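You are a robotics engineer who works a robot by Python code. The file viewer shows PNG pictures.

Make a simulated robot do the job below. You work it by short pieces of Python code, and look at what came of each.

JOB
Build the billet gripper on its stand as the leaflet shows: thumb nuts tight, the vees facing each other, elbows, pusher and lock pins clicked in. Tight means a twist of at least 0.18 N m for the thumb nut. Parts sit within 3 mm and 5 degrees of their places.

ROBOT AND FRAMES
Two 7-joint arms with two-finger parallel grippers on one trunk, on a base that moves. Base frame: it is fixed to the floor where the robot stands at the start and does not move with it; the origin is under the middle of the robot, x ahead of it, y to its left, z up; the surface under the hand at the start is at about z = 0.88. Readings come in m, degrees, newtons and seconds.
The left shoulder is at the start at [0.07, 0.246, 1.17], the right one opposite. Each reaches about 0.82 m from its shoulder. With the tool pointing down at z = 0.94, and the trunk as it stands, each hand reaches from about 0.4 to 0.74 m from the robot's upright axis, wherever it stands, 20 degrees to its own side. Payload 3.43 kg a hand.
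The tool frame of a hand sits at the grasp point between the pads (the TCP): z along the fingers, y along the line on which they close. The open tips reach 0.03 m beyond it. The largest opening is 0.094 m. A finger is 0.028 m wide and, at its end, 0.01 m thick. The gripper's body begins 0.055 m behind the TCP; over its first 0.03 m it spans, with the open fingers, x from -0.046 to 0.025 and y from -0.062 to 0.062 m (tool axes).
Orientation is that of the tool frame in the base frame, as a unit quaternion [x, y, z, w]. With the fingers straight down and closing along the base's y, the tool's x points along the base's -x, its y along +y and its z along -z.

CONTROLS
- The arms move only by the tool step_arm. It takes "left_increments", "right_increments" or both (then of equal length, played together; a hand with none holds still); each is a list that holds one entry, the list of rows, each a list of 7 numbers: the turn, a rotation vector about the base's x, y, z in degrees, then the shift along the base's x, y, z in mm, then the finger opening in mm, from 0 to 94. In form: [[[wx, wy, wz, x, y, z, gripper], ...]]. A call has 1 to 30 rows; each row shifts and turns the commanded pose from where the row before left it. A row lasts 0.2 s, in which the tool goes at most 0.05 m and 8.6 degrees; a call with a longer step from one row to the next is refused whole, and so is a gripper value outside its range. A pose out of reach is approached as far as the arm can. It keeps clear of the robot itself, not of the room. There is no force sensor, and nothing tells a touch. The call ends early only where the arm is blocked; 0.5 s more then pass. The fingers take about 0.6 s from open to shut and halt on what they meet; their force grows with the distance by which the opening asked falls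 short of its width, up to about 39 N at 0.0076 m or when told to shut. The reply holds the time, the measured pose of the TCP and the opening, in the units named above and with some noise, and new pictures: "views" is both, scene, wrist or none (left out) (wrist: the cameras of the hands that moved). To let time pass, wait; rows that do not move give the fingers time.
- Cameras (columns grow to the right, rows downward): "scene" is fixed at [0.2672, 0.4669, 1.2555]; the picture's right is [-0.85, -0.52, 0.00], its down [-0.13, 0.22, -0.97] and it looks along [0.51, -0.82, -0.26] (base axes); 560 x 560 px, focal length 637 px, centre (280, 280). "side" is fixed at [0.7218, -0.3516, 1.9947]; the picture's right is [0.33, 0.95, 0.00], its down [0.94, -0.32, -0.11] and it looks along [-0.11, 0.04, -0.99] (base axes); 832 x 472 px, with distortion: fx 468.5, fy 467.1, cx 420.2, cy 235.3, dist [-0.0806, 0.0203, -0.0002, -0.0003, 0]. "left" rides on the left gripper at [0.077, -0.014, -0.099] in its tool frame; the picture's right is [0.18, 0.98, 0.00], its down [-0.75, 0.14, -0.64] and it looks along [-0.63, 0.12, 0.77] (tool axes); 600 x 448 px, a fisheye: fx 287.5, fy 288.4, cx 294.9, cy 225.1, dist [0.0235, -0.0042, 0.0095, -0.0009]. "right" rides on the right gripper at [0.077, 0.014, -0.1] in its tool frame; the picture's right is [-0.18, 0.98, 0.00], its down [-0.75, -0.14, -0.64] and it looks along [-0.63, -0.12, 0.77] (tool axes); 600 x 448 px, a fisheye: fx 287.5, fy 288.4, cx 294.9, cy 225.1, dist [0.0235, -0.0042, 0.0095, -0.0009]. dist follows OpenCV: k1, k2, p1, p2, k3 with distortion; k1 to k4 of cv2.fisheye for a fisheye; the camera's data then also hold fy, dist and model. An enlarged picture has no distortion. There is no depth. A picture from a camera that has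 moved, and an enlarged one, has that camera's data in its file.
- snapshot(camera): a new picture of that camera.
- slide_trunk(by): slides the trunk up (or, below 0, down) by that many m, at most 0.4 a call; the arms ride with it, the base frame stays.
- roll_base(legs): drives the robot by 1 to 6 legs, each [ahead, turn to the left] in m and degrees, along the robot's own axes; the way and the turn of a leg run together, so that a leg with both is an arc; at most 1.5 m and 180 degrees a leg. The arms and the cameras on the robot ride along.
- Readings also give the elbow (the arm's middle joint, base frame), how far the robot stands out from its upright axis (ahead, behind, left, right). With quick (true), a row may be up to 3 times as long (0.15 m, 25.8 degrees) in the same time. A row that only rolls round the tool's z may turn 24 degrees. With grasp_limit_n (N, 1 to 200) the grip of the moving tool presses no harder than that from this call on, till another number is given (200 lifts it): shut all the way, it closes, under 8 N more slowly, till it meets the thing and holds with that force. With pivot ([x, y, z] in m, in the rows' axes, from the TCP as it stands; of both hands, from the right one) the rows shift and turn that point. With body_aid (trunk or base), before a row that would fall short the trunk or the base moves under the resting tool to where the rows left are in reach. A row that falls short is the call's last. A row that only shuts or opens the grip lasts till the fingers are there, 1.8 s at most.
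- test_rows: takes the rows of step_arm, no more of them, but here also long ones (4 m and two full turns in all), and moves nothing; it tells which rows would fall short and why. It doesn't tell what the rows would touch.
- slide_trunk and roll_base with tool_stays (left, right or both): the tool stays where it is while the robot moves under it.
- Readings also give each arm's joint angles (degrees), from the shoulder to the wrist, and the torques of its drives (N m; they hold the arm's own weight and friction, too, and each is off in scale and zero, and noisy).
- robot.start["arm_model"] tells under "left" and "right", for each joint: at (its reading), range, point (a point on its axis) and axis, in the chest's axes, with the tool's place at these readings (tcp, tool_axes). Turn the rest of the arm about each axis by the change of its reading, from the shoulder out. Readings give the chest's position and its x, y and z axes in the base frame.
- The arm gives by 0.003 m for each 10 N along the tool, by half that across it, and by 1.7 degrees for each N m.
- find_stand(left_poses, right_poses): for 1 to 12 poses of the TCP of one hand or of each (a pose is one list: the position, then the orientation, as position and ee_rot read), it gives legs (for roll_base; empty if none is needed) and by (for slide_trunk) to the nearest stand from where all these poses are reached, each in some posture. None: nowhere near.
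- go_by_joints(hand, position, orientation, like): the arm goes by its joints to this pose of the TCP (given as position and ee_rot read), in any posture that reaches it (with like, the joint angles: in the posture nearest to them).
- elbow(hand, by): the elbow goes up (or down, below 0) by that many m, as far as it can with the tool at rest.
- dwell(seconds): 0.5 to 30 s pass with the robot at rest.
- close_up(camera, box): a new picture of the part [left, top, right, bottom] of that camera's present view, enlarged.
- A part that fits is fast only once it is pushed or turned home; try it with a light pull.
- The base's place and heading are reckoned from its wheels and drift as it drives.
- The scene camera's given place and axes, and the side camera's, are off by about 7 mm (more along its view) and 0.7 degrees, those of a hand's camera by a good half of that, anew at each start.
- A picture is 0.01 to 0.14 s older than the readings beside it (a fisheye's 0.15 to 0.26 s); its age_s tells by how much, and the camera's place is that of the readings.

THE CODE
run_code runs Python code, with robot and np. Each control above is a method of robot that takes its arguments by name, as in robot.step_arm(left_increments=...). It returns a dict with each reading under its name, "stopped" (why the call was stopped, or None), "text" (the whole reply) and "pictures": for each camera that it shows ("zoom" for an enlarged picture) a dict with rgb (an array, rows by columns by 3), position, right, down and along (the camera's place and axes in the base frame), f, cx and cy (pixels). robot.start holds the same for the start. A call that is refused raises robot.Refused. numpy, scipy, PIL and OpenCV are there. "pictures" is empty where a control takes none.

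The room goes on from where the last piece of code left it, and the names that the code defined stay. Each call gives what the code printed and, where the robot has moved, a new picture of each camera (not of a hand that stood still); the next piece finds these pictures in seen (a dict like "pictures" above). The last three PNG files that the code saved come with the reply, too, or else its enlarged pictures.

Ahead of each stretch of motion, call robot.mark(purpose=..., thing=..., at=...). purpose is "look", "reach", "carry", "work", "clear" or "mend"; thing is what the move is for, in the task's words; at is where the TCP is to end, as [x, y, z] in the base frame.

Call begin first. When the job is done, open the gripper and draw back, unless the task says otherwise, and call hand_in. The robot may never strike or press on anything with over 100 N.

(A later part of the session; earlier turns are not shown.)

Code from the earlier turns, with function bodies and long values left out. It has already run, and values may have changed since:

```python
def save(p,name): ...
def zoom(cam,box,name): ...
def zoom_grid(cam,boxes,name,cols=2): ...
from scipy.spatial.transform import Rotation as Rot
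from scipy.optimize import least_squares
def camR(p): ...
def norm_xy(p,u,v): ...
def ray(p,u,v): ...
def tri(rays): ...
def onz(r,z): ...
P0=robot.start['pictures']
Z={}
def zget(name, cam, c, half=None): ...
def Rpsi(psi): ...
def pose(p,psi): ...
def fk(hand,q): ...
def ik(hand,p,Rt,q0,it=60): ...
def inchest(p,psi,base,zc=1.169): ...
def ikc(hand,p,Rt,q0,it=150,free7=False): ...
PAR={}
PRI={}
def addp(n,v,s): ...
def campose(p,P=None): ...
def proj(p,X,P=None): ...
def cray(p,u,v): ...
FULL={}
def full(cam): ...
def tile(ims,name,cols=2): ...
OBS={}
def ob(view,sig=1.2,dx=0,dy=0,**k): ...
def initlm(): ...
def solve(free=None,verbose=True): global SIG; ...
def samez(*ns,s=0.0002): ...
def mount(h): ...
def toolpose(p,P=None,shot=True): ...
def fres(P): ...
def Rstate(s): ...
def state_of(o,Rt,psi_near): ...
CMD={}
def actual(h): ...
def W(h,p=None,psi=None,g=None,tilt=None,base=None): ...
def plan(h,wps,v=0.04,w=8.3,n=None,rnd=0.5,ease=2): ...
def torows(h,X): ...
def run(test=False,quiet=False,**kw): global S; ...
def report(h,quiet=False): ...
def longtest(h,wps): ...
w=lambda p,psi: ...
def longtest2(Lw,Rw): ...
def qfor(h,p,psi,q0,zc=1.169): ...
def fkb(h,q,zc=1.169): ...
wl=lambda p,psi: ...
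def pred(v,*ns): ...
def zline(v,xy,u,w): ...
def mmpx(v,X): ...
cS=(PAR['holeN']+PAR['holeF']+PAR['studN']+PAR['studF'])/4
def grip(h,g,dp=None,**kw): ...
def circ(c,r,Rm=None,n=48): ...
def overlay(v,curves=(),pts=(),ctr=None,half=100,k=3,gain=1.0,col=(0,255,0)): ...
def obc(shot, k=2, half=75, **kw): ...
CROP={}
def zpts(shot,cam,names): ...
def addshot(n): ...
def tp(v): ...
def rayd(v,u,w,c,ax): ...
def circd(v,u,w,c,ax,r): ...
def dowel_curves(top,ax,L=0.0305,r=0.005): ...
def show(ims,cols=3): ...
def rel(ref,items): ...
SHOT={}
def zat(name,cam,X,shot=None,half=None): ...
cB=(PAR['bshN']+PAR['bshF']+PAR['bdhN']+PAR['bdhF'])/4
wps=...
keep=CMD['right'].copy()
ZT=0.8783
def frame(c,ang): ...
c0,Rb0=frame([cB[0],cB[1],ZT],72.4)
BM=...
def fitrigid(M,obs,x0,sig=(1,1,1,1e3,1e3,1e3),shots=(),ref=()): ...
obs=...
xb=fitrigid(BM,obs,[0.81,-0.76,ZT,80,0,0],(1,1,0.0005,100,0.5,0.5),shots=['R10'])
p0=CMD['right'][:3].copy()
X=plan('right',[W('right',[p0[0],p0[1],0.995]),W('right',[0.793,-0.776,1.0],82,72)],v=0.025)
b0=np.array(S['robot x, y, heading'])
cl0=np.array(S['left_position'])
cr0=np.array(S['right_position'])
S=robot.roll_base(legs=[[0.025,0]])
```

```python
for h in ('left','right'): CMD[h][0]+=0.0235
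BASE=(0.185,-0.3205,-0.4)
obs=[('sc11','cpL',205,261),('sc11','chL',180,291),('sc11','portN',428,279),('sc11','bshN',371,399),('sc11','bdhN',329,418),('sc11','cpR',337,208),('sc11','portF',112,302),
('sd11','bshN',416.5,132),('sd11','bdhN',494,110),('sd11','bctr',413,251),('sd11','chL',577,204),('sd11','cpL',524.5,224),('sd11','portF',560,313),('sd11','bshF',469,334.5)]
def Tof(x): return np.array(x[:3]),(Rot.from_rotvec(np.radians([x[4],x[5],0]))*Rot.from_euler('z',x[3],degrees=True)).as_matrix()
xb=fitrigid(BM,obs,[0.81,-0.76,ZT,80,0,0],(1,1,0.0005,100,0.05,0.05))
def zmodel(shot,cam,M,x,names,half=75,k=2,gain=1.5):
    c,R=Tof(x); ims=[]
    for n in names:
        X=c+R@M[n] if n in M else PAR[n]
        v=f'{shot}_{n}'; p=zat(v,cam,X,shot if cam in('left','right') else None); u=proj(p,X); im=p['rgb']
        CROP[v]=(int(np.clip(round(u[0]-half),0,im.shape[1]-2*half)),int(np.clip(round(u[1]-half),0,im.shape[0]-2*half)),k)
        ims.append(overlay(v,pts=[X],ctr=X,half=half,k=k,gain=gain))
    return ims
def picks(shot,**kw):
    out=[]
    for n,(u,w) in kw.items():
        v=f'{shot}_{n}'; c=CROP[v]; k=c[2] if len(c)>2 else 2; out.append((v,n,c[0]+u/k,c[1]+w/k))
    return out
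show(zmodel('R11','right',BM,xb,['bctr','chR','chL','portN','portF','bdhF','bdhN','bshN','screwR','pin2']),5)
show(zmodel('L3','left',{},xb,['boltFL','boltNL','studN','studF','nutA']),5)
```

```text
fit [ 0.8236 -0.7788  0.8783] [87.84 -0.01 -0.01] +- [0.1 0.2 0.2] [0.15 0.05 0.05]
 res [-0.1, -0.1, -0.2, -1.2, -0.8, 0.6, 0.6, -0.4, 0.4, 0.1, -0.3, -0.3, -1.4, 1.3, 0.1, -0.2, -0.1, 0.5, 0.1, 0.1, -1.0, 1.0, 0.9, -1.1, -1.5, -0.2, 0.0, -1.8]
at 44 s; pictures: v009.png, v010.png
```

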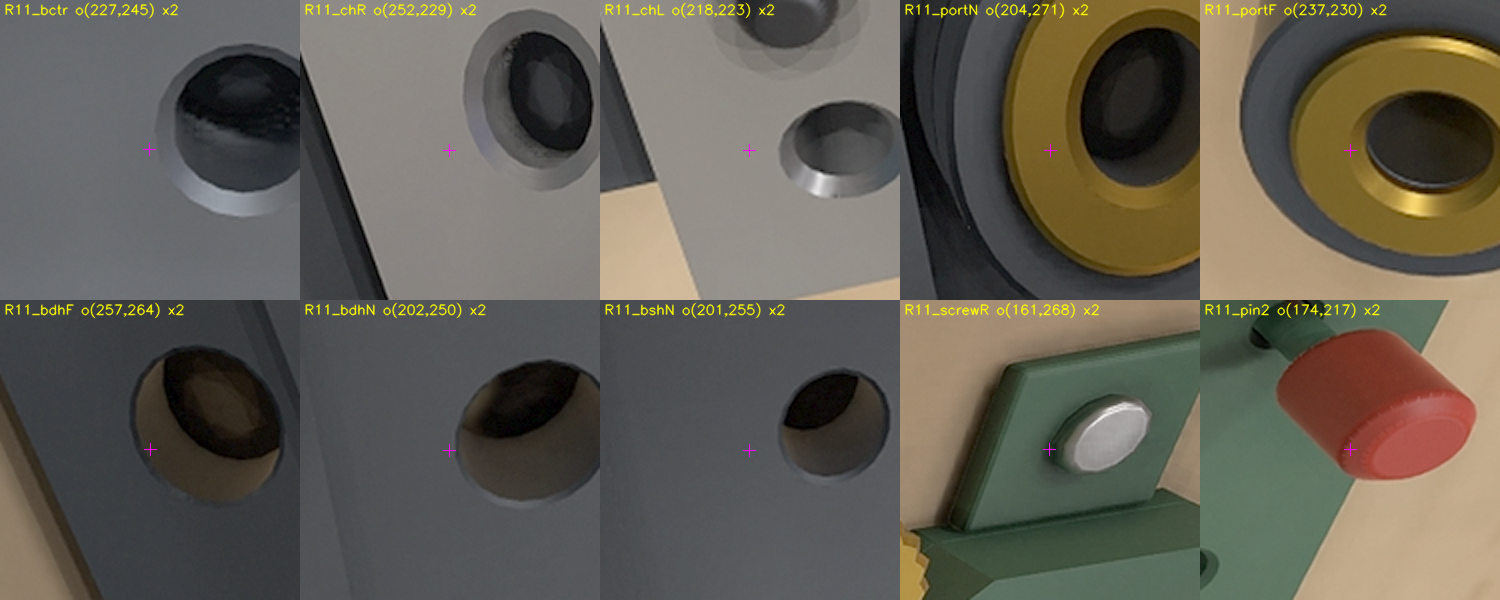

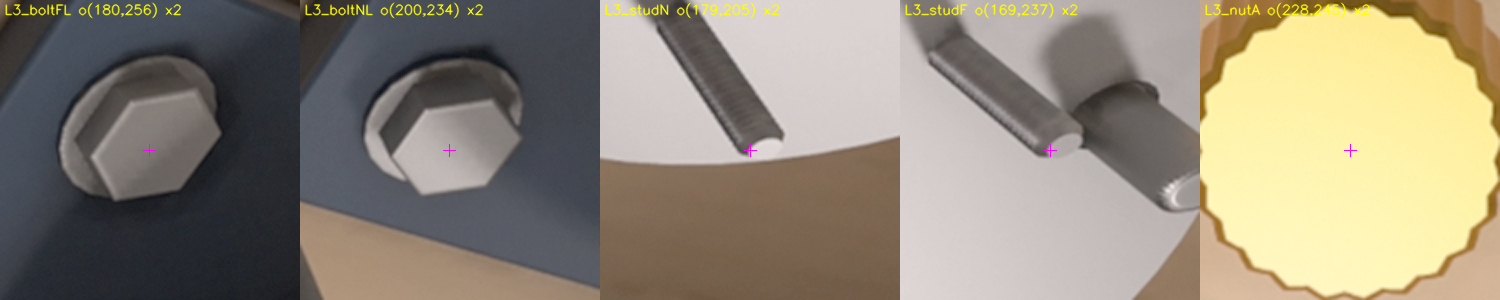

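```python
o11=picks('R11',bctr=(243,130),chR=(236,100),chL=(243,149),portN=(236,107),portF=(222,152),bdhF=(208,126),bdhN=(236,134),bshN=(234,127))
r11=picks('R11',screwR=(208,133),pin2=(214,146))
PRI['R11']=(np.zeros(6),np.array([.003]*3+[.003]*3))
xb=fitrigid(BM,obs+o11,[0.82,-0.78,ZT,88,0,0],(1,1,0.0005,100,0.05,0.05),shots=['R11'],ref=r11)
o,R=tp('R11_bctr'); print('cmd',CMD['right'], 'true-cmd',((o-CMD['right'][:3])*1000).round(1))
for v,n,u,w_ in picks('L3',boltFL=(156,145),boltNL=(158,149),studN=(166,148),studF=(166,146),nutA=(148,148)): OBS[(v,n)]=(u,w_,1.0)
solve(free=['L3'],verbose=False); o,R=tp('L3_nutA'); print('true-cmd',((o-CMD['left'][:3])*1000).round(1))
```

```text
fit [ 0.8235 -0.7787  0.8784] [87.87  0.   -0.02] +- [0.1 0.2 0.1] [0.08 0.05 0.05]
 res [0.0, -0.3, 0.0, -1.4, -0.7, 0.4, 0.8, -0.6, 0.5, -0.1, -0.3, -0.5, -1.3, 1.1, 0.2, -0.4, -0.1, 0.3, 0.1, -0.1, -1.0, 0.7, 1.0, -1.4, -1.4, -0.4, 0.1, -2.1, -0.2, -0.9, -1.7, -0.1, -0.5, 0.9, 4.5, 0.7, 2.2, -1.7, -0.0, 0.6, -1.7, 0.2, -0.7, -0.0, 1.0, 1.1, 0.2, -0.8]
R11_bctr tool [ 0.8218 -0.7754  0.9971] [82.14 -0.16  0.22] vs camera reading mm [ 6.2  0.8 -2.7]
cmd [ 0.8165 -0.776   1.     82.      0.      0.     72.    ] true-cmd [ 5.3  0.6 -2.9]
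L3_nutA tool [0.6899 0.0099 1.069 ] [179.9    0.15  -0.12] vs camera reading mm [-0.9 -0.2 -1.4]
true-cmd [-1.2 -0.5 -1. ]
at 44 s; pictures: none, as the robot has not moved
```

```python
p0=CMD['right'][:3]+[0.0017,-0.0033,0]
tgt=p0+[0,0,-0.0606]
robot.mark(purpose='reach',thing='gripper body',at=list(map(float,tgt)))
X=plan('right',[W('right',p0+[0,0,-0.015],87.75,70),W('right',tgt,87.75,68)],v=0.018)
run(test=True,right=X); run(right=X)
show(zmodel('R12','right',BM,xb,['bctr','chR','cpR','portN','bdhF','cpL','chL','portF']),4)
```

```text
6 rows every row is in reach
right t 45.3 act [ 0.8175 -0.7799  0.9366] [87.9  -0.09  0.19] act-cmd mm [-0.7 -0.6 -2.8] [ 0.15 -0.09  0.19] read-act [-0.3 -0.5  0.1] gap 0.0685 
   q [100.5, 39.4, 52.3, 42.9, 91.9, 90.7, 61.9] tau [26.94, -1.08, 3.67, -2.98, 0.04, -0.15, 0.06] trunk [-0.749, 0.091]
at 45 s; pictures: scene, right, side, v011.png
```

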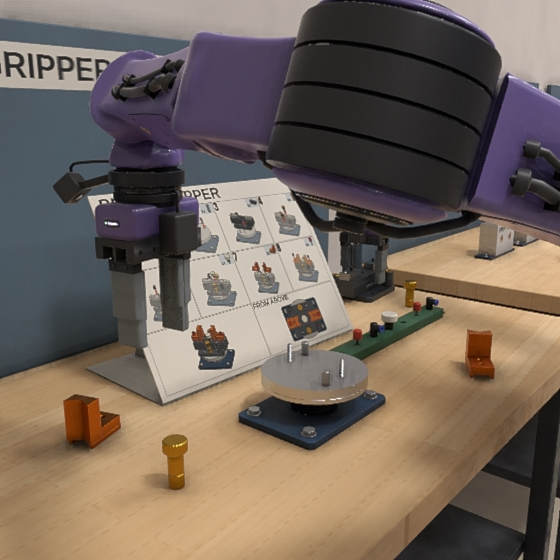

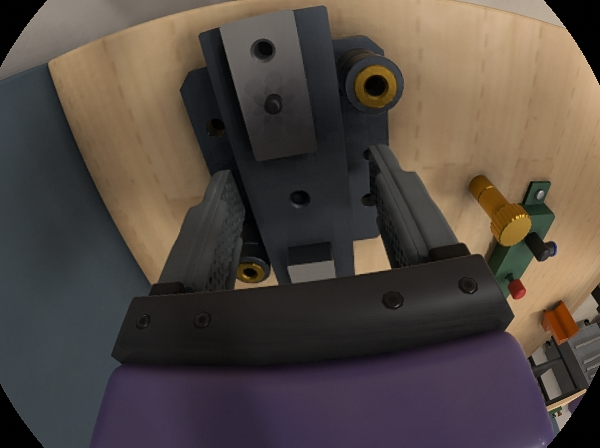

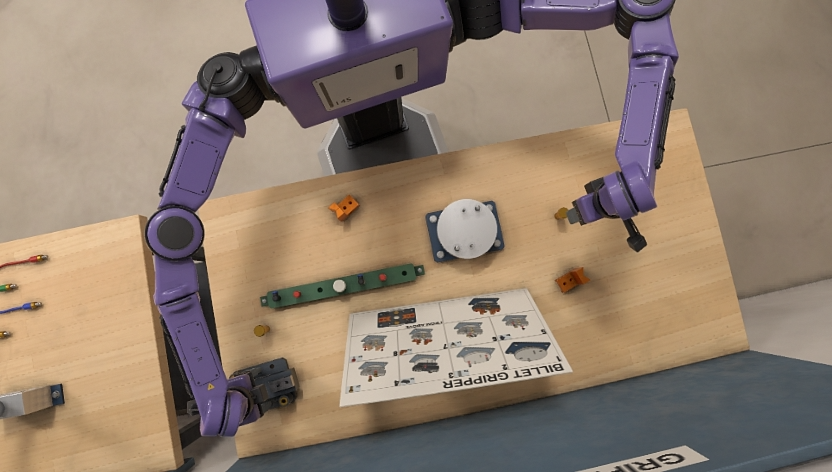

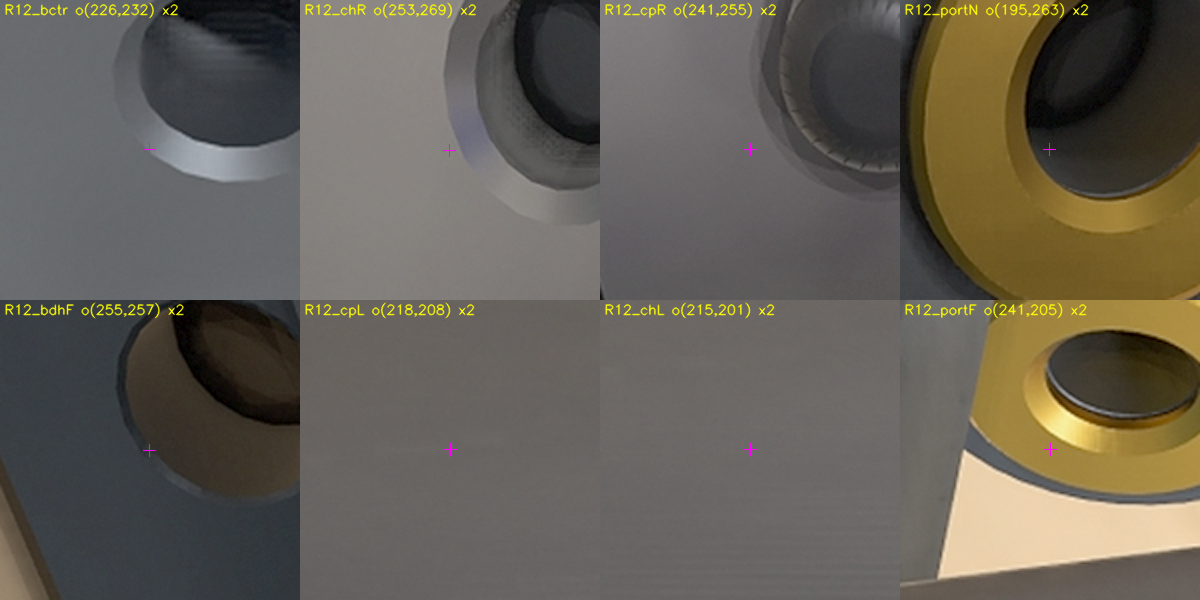

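```python
grip('right',0)
addshot('R13'); PRI['R13']=(np.zeros(6),np.array([.003]*3+[.003]*3))
def seed(shot,cam,o_true,Rt=None):
    """start value of a shot from an assumed true tool place"""
    p=dict(full(cam)); SHOT[shot]={k:p[k] for k in ('position','right','down','along')}
    if shot not in PAR: addshot(shot); PRI[shot]=(np.zeros(6),np.array([.002]*3+[.0025]*3))
    p['shot']=None; o,R=toolpose(p); PAR[shot]=np.r_[camR(p).T@(np.array(o_true)-o),0,0,0]
seed('R13','right',CMD['right'][:3]+[0.0053,0.0006,-0.0029])
show(zmodel('R13','right',BM,xb,['bctr','chR','cpR','portN','bdhF','portF','bshN','screwR'],half=100,k=1.5),4)
```

```text
right t 46.4 act [ 0.8177 -0.7798  0.9365] [87.86 -0.08  0.12] act-cmd mm [-0.5 -0.5 -2.9] [ 0.11 -0.08  0.12] read-act [-0.3 -0.5  0.1] gap 0.048 
   q [100.5, 39.3, 52.4, 42.8, 92.0, 90.6, 61.9] tau [27.7, -1.36, 3.39, -3.33, 0.03, -0.01, 0.01] trunk [-0.749, 0.091]
at 46 s; pictures: scene, right, side, v012.png
```

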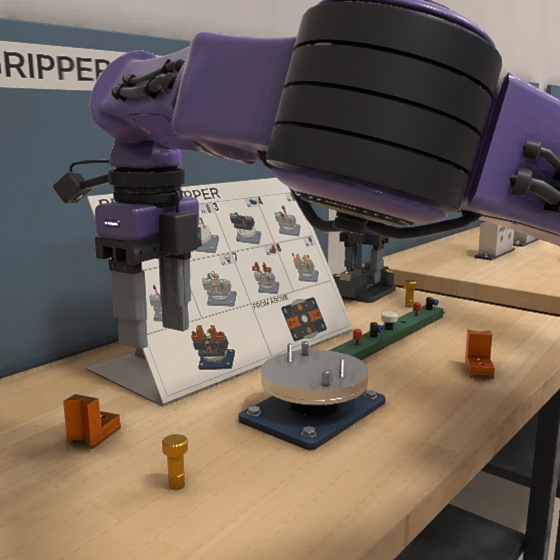

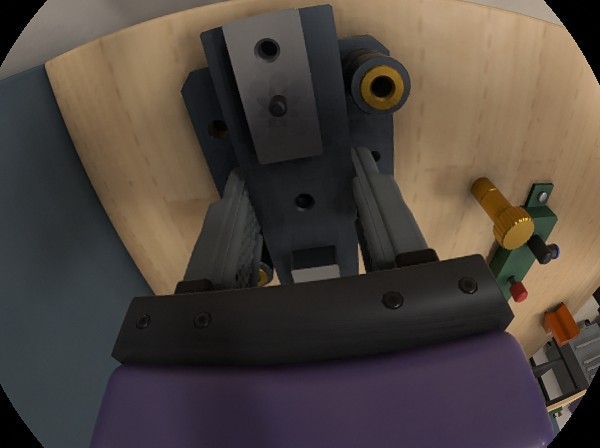

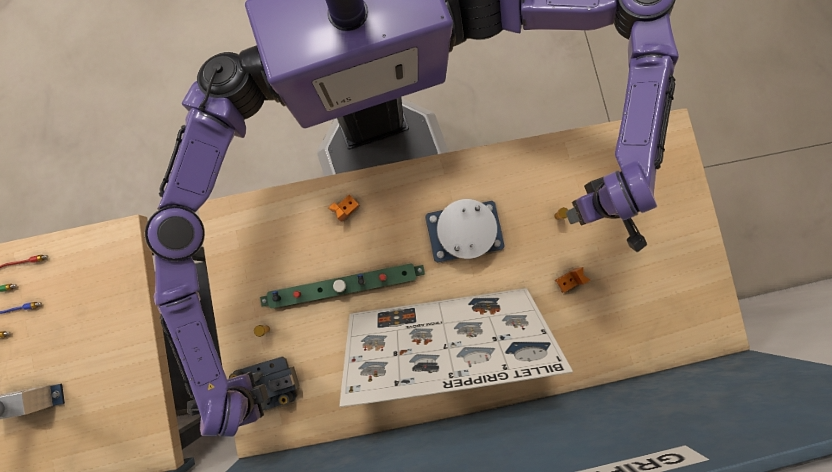

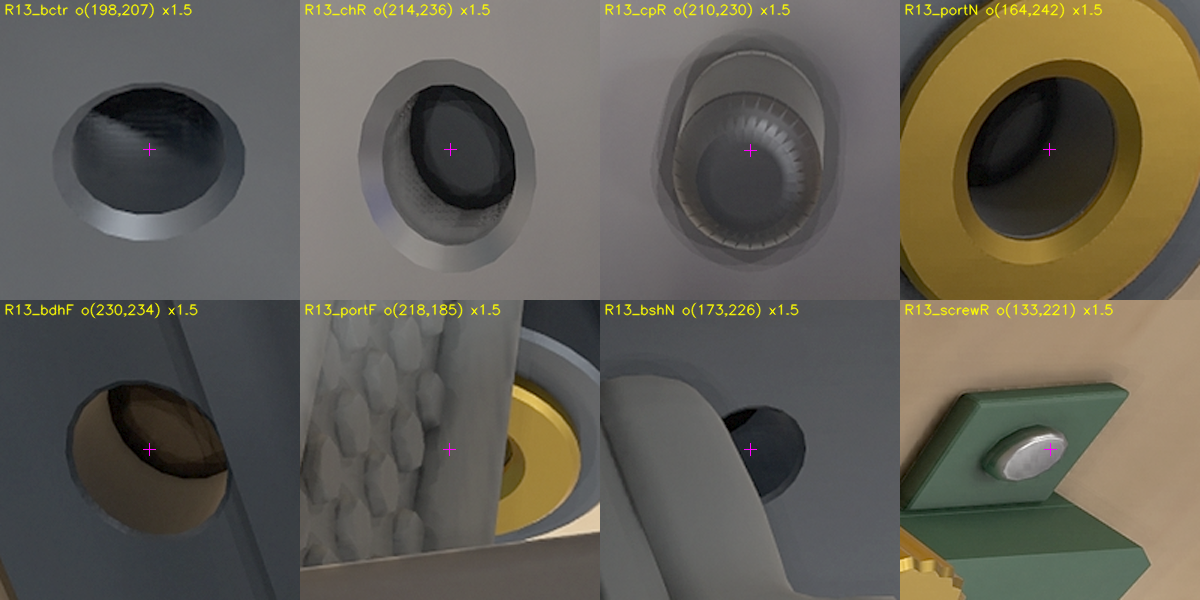

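```python
o13=picks('R13',bctr=(149,161),chR=(148,165),cpR=(147,180),portN=(148,161),bdhF=(149,160))
xb2=fitrigid(BM,o13,xb,(0.001,0.001,0.0002,0.5,0.03,0.03),shots=['R13'],ref=picks('R13',screwR=(133,153)))
o,R=tp('R13_bctr'); c,Rb=Tof(xb2); INH=(R.T@(c-o),R.T@Rb); print('in hand',INH[0]*1000,INH[1])
robot.mark(purpose='carry',thing='gripper body',at=[float(cS[0]),float(cS[1]),0.997])
p0=CMD['right'][:3].copy()
run(right=plan('right',[W('right',p0+[-0.002,0,0.03]),W('right',p0+[-0.012,0.004,0.075])],v=0.025))
seed('R14','right',CMD['right'][:3]+[0.0053,0.0006,-0.0029])
def heldpose(shot,cam):
    p=dict(FULL[cam]); p['shot']=shot; p.update(SHOT[shot]); o,R=toolpose(p); c=o+R@INH[0]; Rb=R@INH[1]
    z=Rb[:,2]; tl=np.cross([0,0,1.],z); yaw=np.degrees((Rot.from_rotvec(tl).inv()*Rot.from_matrix(Rb)).as_rotvec()[2])
    return np.r_[c,yaw,np.degrees(tl[:2])]
show(zmodel('R14','right',BM,heldpose('R14','right'),['bctr','chR','portN','bdhF'],half=100,k=1.5),4)
```

```text
fit [ 0.8213 -0.7786  0.8784] [88.01 -0.   -0.01] +- [0.6 0.6 0.2] [0.16 0.03 0.03]
 res [0.5, 0.6, -0.5, 2.3, 0.4, -4.6, -0.1, 0.4, -0.7, -0.4, 0.3, 0.2]
R13_bctr tool [ 0.8212 -0.7791  0.9362] [87.85  0.2   0.13] vs camera reading mm [ 3.4  0.7 -0.3]
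in hand [-0.3524 -0.2809 57.7612] [[-1.      0.0027 -0.0034]
 [ 0.0027  1.      0.0026]
 [ 0.0034  0.0026 -1.    ]]
right t 49.0 act [ 0.8067 -0.7754  1.0121] [87.88 -0.03  0.13] act-cmd mm [ 0.5 -0.1 -2.3] [ 0.13 -0.03  0.13] read-act [-0.3  0.7  0.3] gap 0.048 
   q [112.4, 42.9, 49.6, 51.7, 87.9, 98.5, 62.4] tau [37.18, -3.76, 6.44, -5.42, 0.05, 0.08, 0.01] trunk [-0.749, 0.091]
at 49 s; pictures: scene, right, side, v013.png
```

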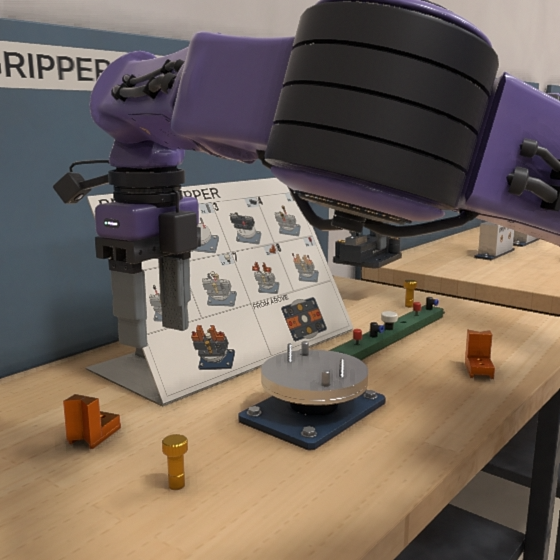

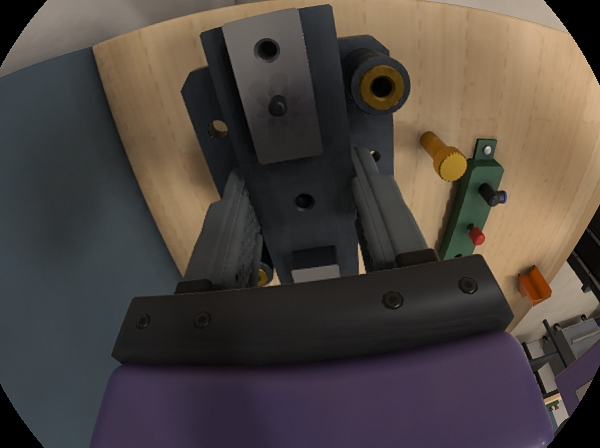

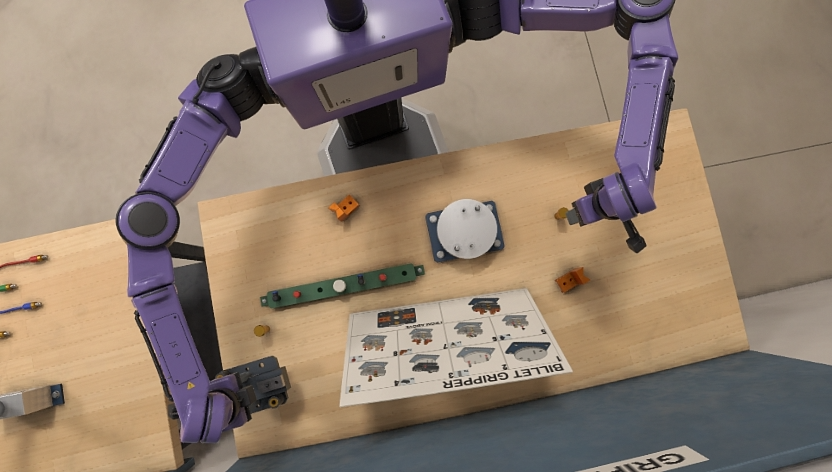

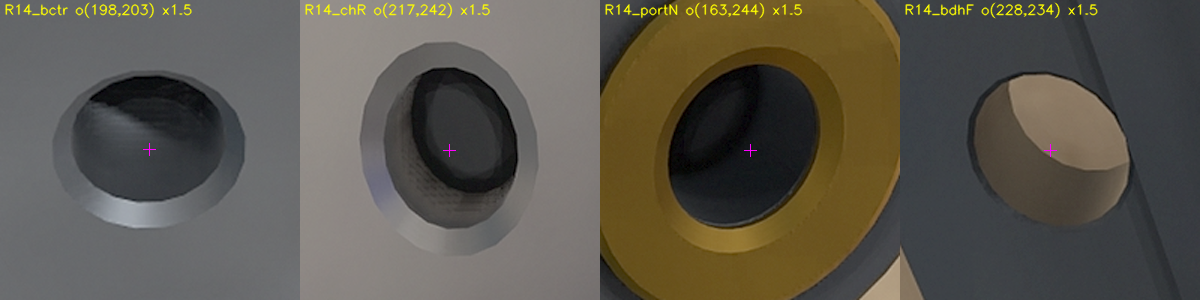

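```python
cS=(PAR['holeN']+PAR['holeF']+PAR['studN']+PAR['studF'])/4
vS=PAR['studF']-PAR['studN']; vH=PAR['holeF']-PAR['holeN']
aS=(np.degrees(np.arctan2(vS[1],vS[0]))+90+np.degrees(np.arctan2(vH[1],vH[0]))+90+np.degrees(np.arctan2(32,40)))/2
ZF=PAR['holeN'][2]; print(cS,aS,ZF)
hov=np.r_[cS[:2],1.030]
X=plan('right',[W('right',[0.675,-0.67,1.04],84),W('right',[hov[0],hov[1],1.045],aS-0.2),W('right',hov,aS-0.2)],v=0.032,rnd=1.5,ease=3)
print(X[:,:4]); run(test=True,right=X)
```

```text
[ 0.6323 -0.2151  0.9511] 82.17458946196454 0.9390548105408117
[[ 0.8003 -0.7706  1.0155 87.5815]
 [ 0.7885 -0.7611  1.0178 87.2446]
 [ 0.7708 -0.7469  1.0213 86.7393]
 [ 0.7473 -0.728   1.0259 86.0654]
 [ 0.7241 -0.7089  1.0304 85.402 ]
 [ 0.7044 -0.6878  1.0342 84.8291]
 [ 0.6888 -0.6644  1.0372 84.3637]
 [ 0.6774 -0.6387  1.0393 84.0057]
 [ 0.6701 -0.6107  1.0405 83.7552]
 [ 0.6666 -0.5807  1.041  83.6022]
 [ 0.6638 -0.5502  1.0413 83.4667]
 [ 0.6609 -0.5198  1.0417 83.3312]
 [ 0.658  -0.4893  1.042  83.1957]
 [ 0.6552 -0.4589  1.0423 83.0601]
 [ 0.6523 -0.4285  1.0427 82.9246]
 [ 0.6495 -0.398   1.043  82.7891]
 [ 0.6466 -0.3676  1.0433 82.6535]
 [ 0.6437 -0.3371  1.0437 82.518 ]
 [ 0.6409 -0.3067  1.044  82.3825]
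 [ 0.638  -0.2762  1.0443 82.2469]
 [ 0.6352 -0.2458  1.0447 82.1114]
 [ 0.633  -0.223   1.0449 82.0098]
 [ 0.6323 -0.2151  1.0376 81.9746]
 [ 0.6323 -0.2151  1.03   81.9746]]
24 rows every row is in reach
at 49 s; pictures: scene, side
```

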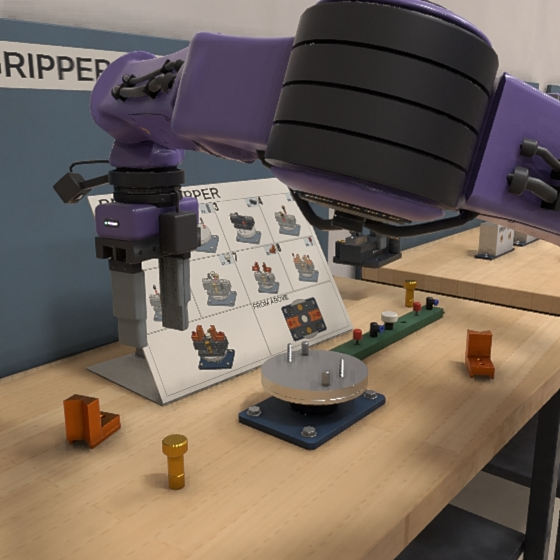

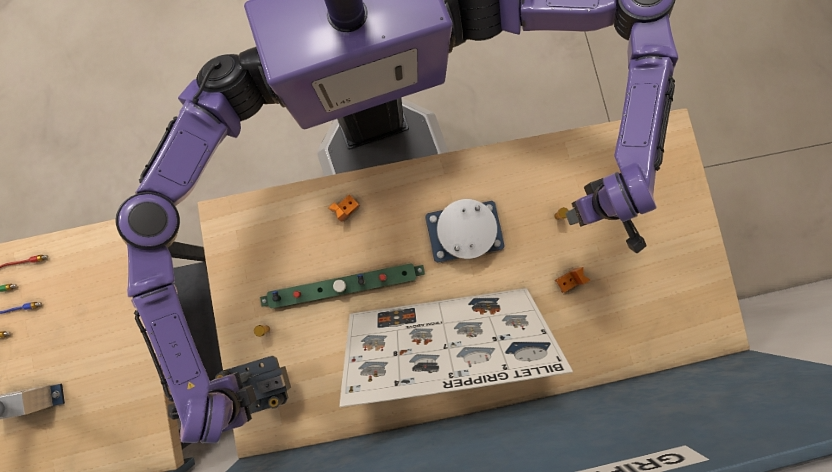

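```python
run(right=X)
seed('R15','right',CMD['right'][:3]+[0.001,0,-0.002])
xh=heldpose('R15','right'); print(xh)
c,R=Tof(xh)
zat('sc15a','scene',c+R@BM['bdhN']); zat('sc15b','scene',c+R@BM['chL']+[0,0,-0.02]); zat('sc15c','scene',c+R@BM['portN']+[0,0,-0.02])
zat('l15a','left',c+R@BM['bdhN'],'L3'); zat('l15b','left',c+R@BM['portF']+[0,0,-0.02],'L3'); zat('r15','right',c+R@BM['bdhF'],'R15')
show([Z[n]['rgb'] for n in ('sc15a','sc15b','sc15c','l15a','l15b','r15')])
```

```text
right t 55.2 act [ 0.6322 -0.2167  1.027 ] [82.26 -0.22  0.27] act-cmd mm [-0.  -1.6 -3. ] [ 0.29 -0.22  0.27] read-act [ 1.  -0.3  0.4] gap 0.0478 
   q [113.8, -2.5, 72.8, 79.9, 89.6, 93.1, 145.2] tau [29.64, 4.2, 8.03, -5.48, 0.08, 0.12, 0.0] trunk [-0.749, 0.091]
[ 0.6333 -0.215   0.9702 82.4192 -0.4283  0.1465]
at 55 s; pictures: scene, right, side, v014.png
```

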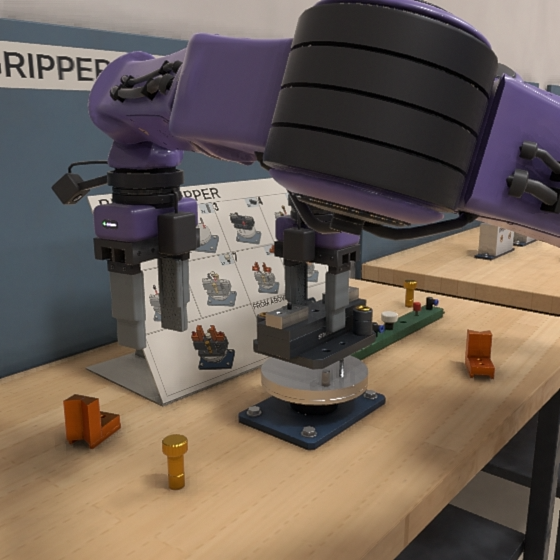

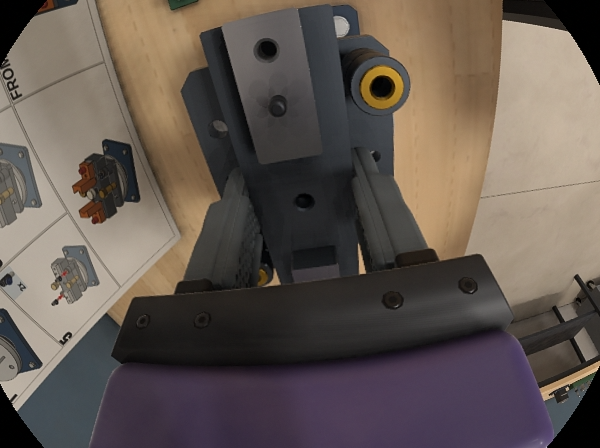

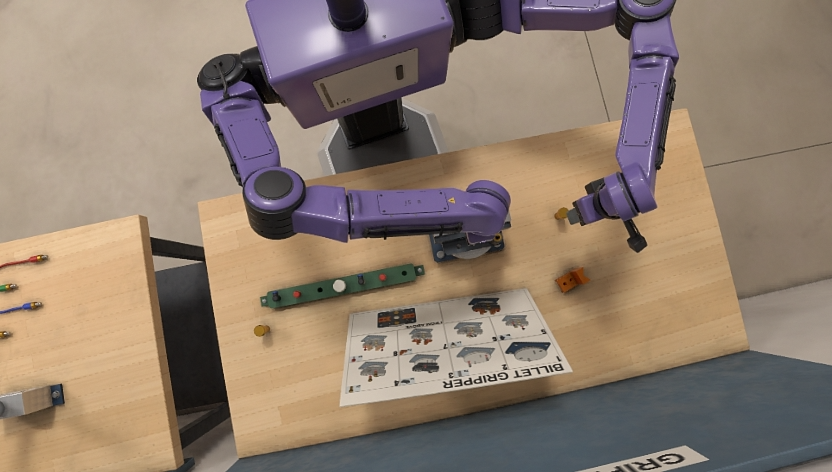

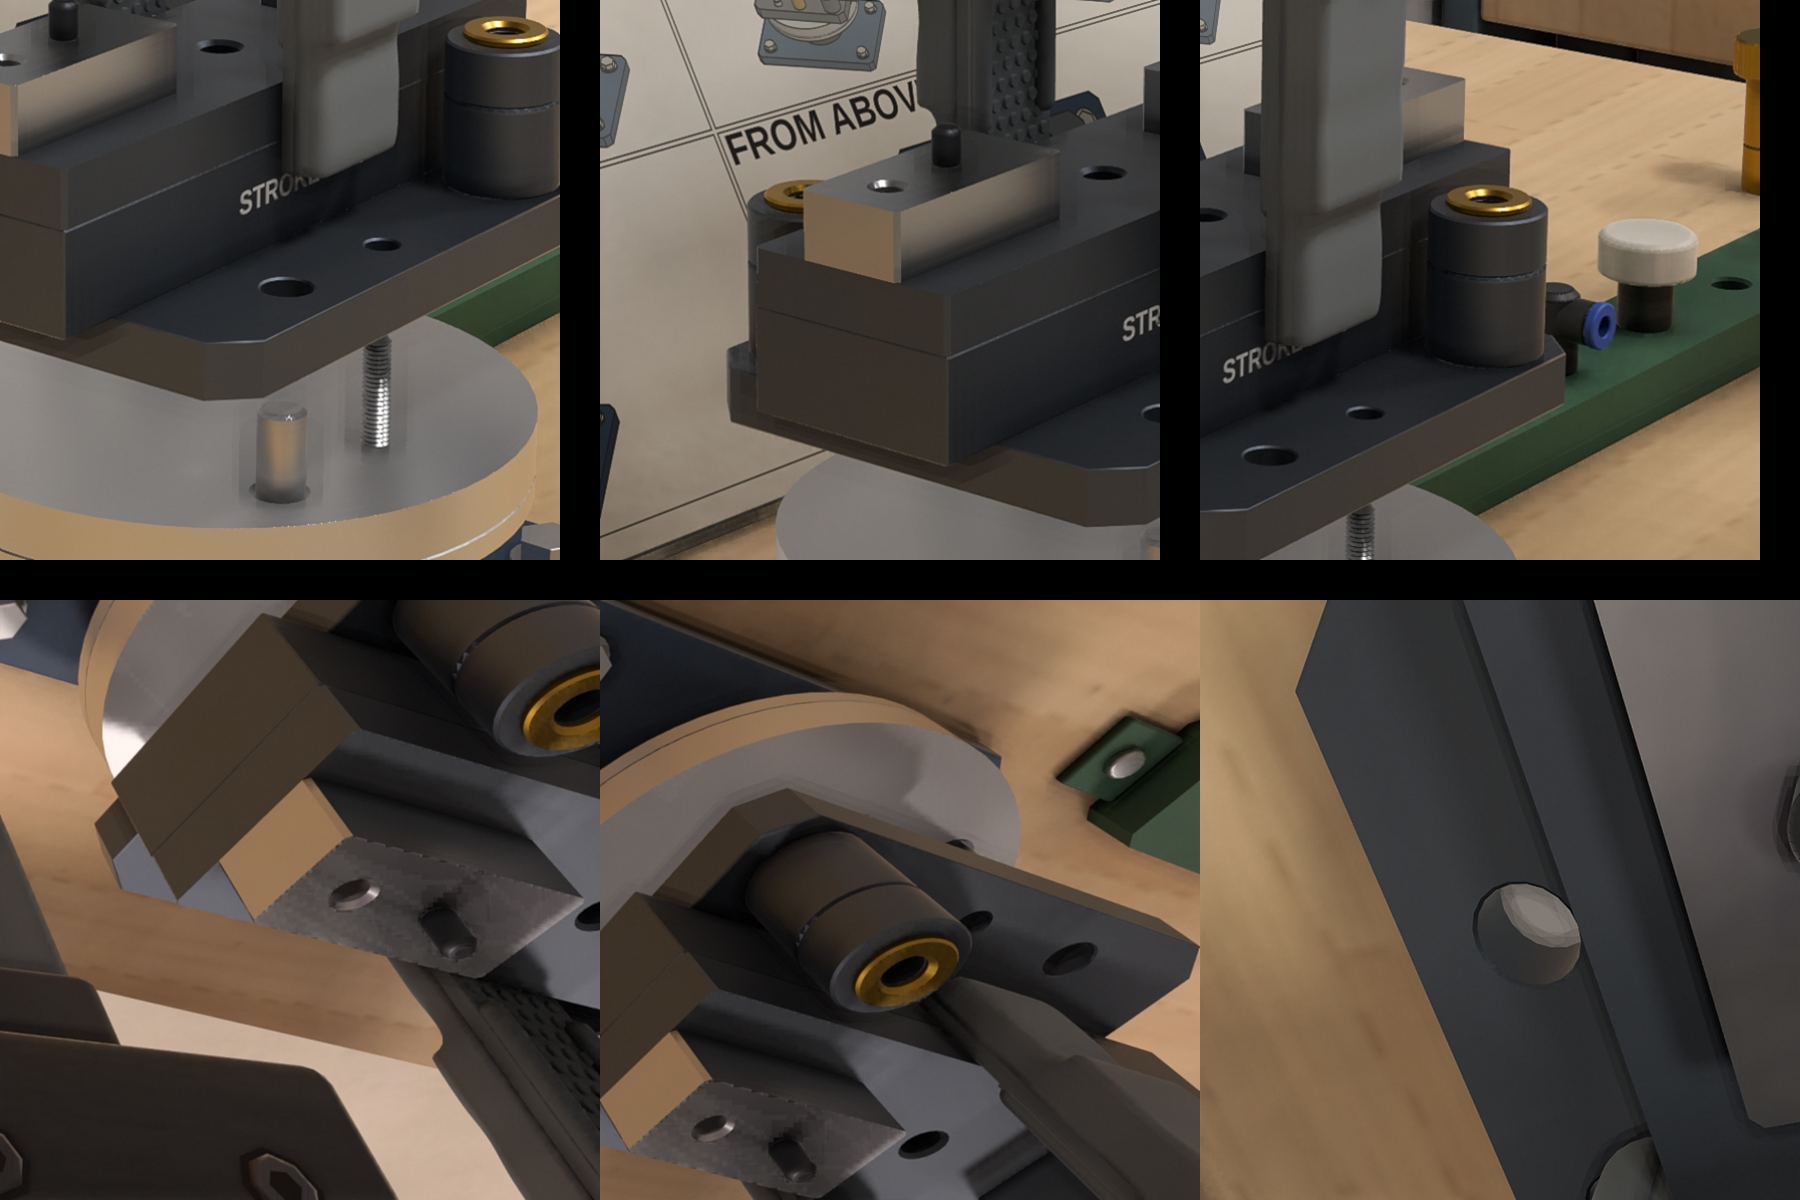

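```python
seed('L4','left',toolpose(Z['L3_nutA'])[0])
ims=zmodel('L4','left',BM,xh,['boltFL','boltNL','screwL','chL','portF','bdhF','bctr'],half=75,k=2)
ims+=zmodel('R15','right',BM,xh,['boltNR','bctr','chR','portN','bdhF'],half=100,k=1.5)
ims+=zmodel('S15','scene',BM,xh,['bdhN','bshN','chL','portN','bctr','cpL'],half=50,k=3)
show(ims,6)
```

```text
at 55 s; pictures: v015.png
```

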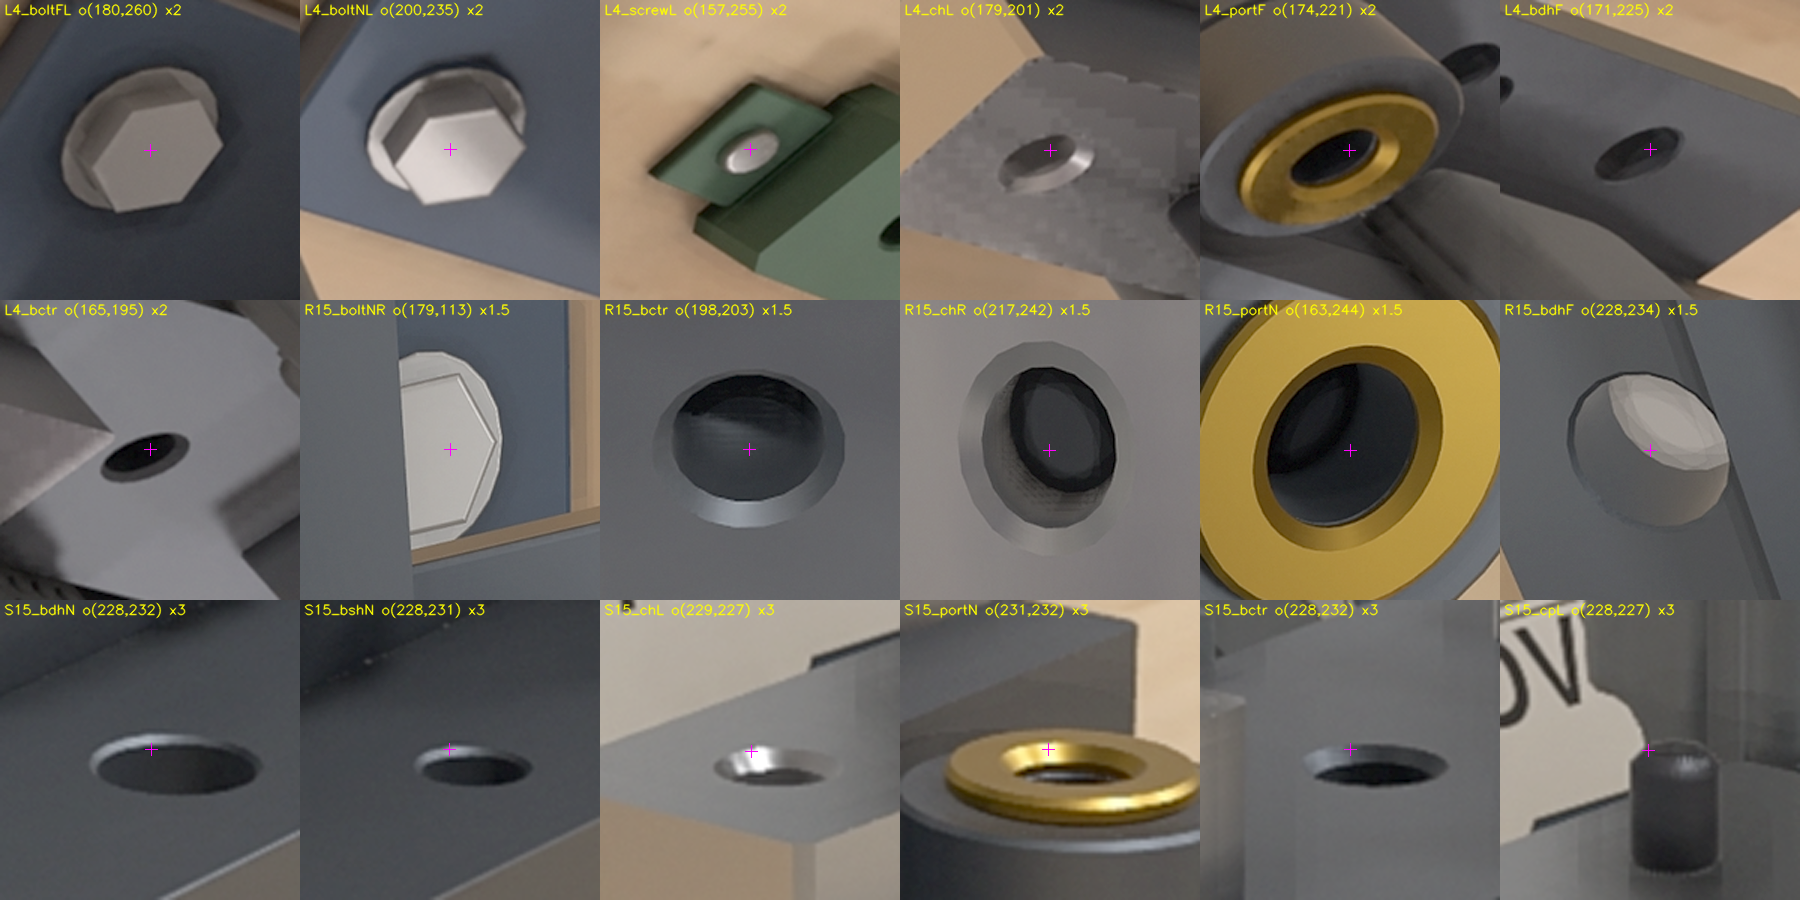

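```python
ob15=picks('L4',chL=(147,164),portF=(140,158),bdhF=(139,155),bctr=(145,157))+picks('R15',bctr=(148,149),chR=(147,149),portN=(147,148),bdhF=(148,149))+picks('S15',bdhN=(176,164),bshN=(173,165),chL=(178,165),portN=(175,162),bctr=(176,165),cpL=(175,151))
rf15=picks('L4',boltFL=(158,157),boltNL=(160,159),screwL=(154,153))+picks('R15',boltNR=(128,154))
PRI['L4']=(np.zeros(6),np.array([.003]*3+[.004]*3))
xf=fitrigid(BM,ob15,xh,(0.005,0.005,0.005,1,1,1),shots=['L4','R15'],ref=rf15)
print('to go',(np.r_[cS[:2],ZF]-xf[:3])*1000,aS-xf[3]); tp('R15_bctr')
c,R=Tof(xf)
for a,b in (('bshN','studN'),('bshF','studF'),('bdhN','holeN'),('bdhF','holeF')): print(a,((c+R@(BM[a]*[1,1,0])-PAR[b])*1000).round(1))
```

```text
fit [ 0.6313 -0.2147  0.9696] [82.42 -0.22  0.24] +- [0.1 0.2 0.1] [0.1  0.1  0.12]
 res [0.2, -1.0, -0.0, 1.6, 0.3, 0.9, -0.1, -0.0, -0.6, -0.4, -0.0, -0.4, 0.1, 0.3, 0.4, 1.1, 0.4, -0.3, 0.7, -0.4, -0.3, -0.7, -0.3, 0.8, -0.3, -0.6, -0.2, 3.8, -0.6, -0.0, 0.2, -0.5, -0.1, -0.6, 0.4, -0.2]
to go [  1.0178  -0.3777 -30.5099] -0.24959343348365337
R15_bctr tool [ 0.6312 -0.2149  1.0273] [82.26 -0.11  0.41] vs camera reading mm [-1.   1.8  0.3]
bshN [-1.   0.   6.6]
bshF [-1.   0.4  6.4]
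bdhN [-1.2  0.4 30.5]
bdhF [-1.   0.8 30.5]
at 55 s; pictures: none, as the robot has not moved
```

```python
p0=CMD['right'][:3]+[0.00105,-0.0004,0]
s1=W('right',p0+[0,0,-0.003],CMD['right'][3]-0.25,tilt=[0.15,-0.25])
run(right=plan('right',[s1,W('right',p0+[0,0,-0.016],base=s1)],v=0.004))
xe=np.r_[cS[:2],xf[2]-0.016,aS,0,0]
show(zmodel('S16','scene',BM,xe,['bdhN','bshN','chL','portN'],half=50,k=3),6)
```

```text
right t 56.9 act [ 0.6332 -0.2177  1.0116] [81.81  0.1  -0.05] act-cmd mm [-0.2 -2.2 -2.4] [ 0.09 -0.05  0.2 ] read-act [-0.8  1.   2. ] gap 0.0478 
   q [112.3, -2.2, 72.1, 80.8, 88.7, 91.0, 147.1] tau [29.43, 3.94, 7.86, -4.61, -0.08, -0.06, 0.08] trunk [-0.749, 0.091]
at 57 s; pictures: scene, right, side, v016.png
```

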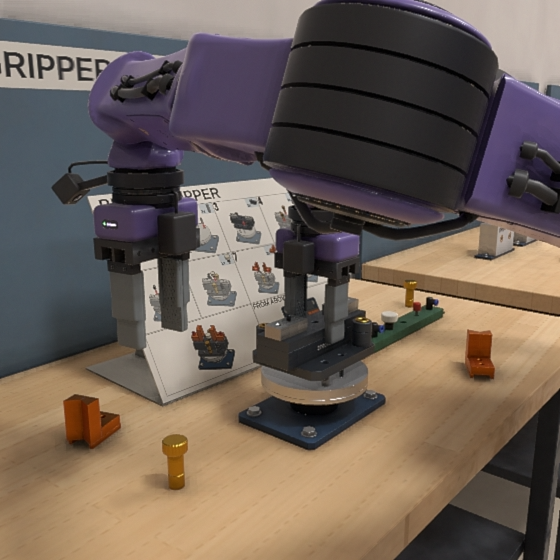

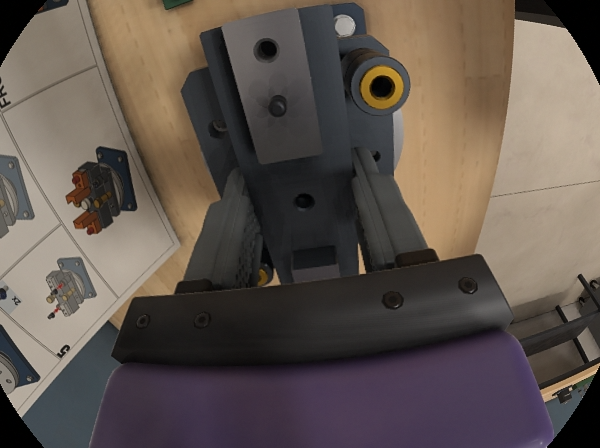

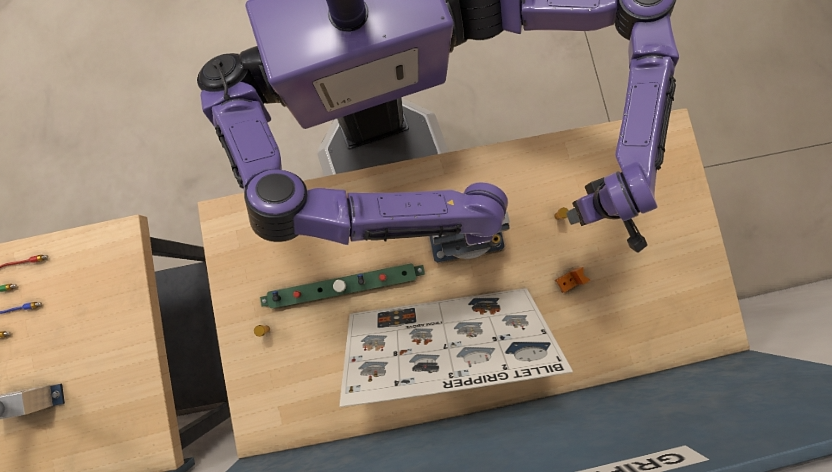

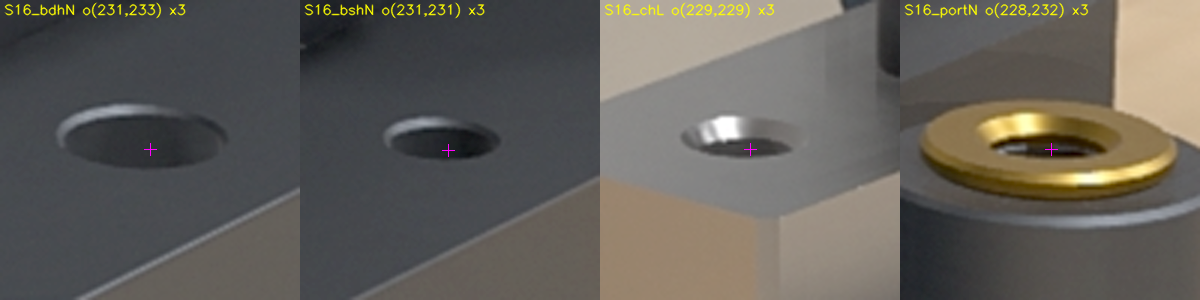

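```python
p0=CMD['right'][:3].copy()
run(right=plan('right',[W('right',p0+[0,0,-0.020])],v=0.005))
xe=np.r_[cS[:2],ZF,aS,0,0]
show(zmodel('S17','scene',BM,xe,['bdhN','bshN','chL','portN','cpL','bctr'],half=50,k=3),6)
```

```text
right t 58.4 act [ 0.6326 -0.2166  0.9962] [81.77  0.    0.07] act-cmd mm [-0.7 -1.2  2.2] [ 0.05 -0.15  0.32] read-act [-0.4  0.8  0.4] gap 0.0479 
   q [110.6, -2.8, 71.2, 80.5, 88.0, 89.6, 148.0] tau [24.79, 2.68, 6.21, -2.72, -0.08, -0.36, 0.1] trunk [-0.749, 0.091]
at 58 s; pictures: scene, right, side, v017.png
```

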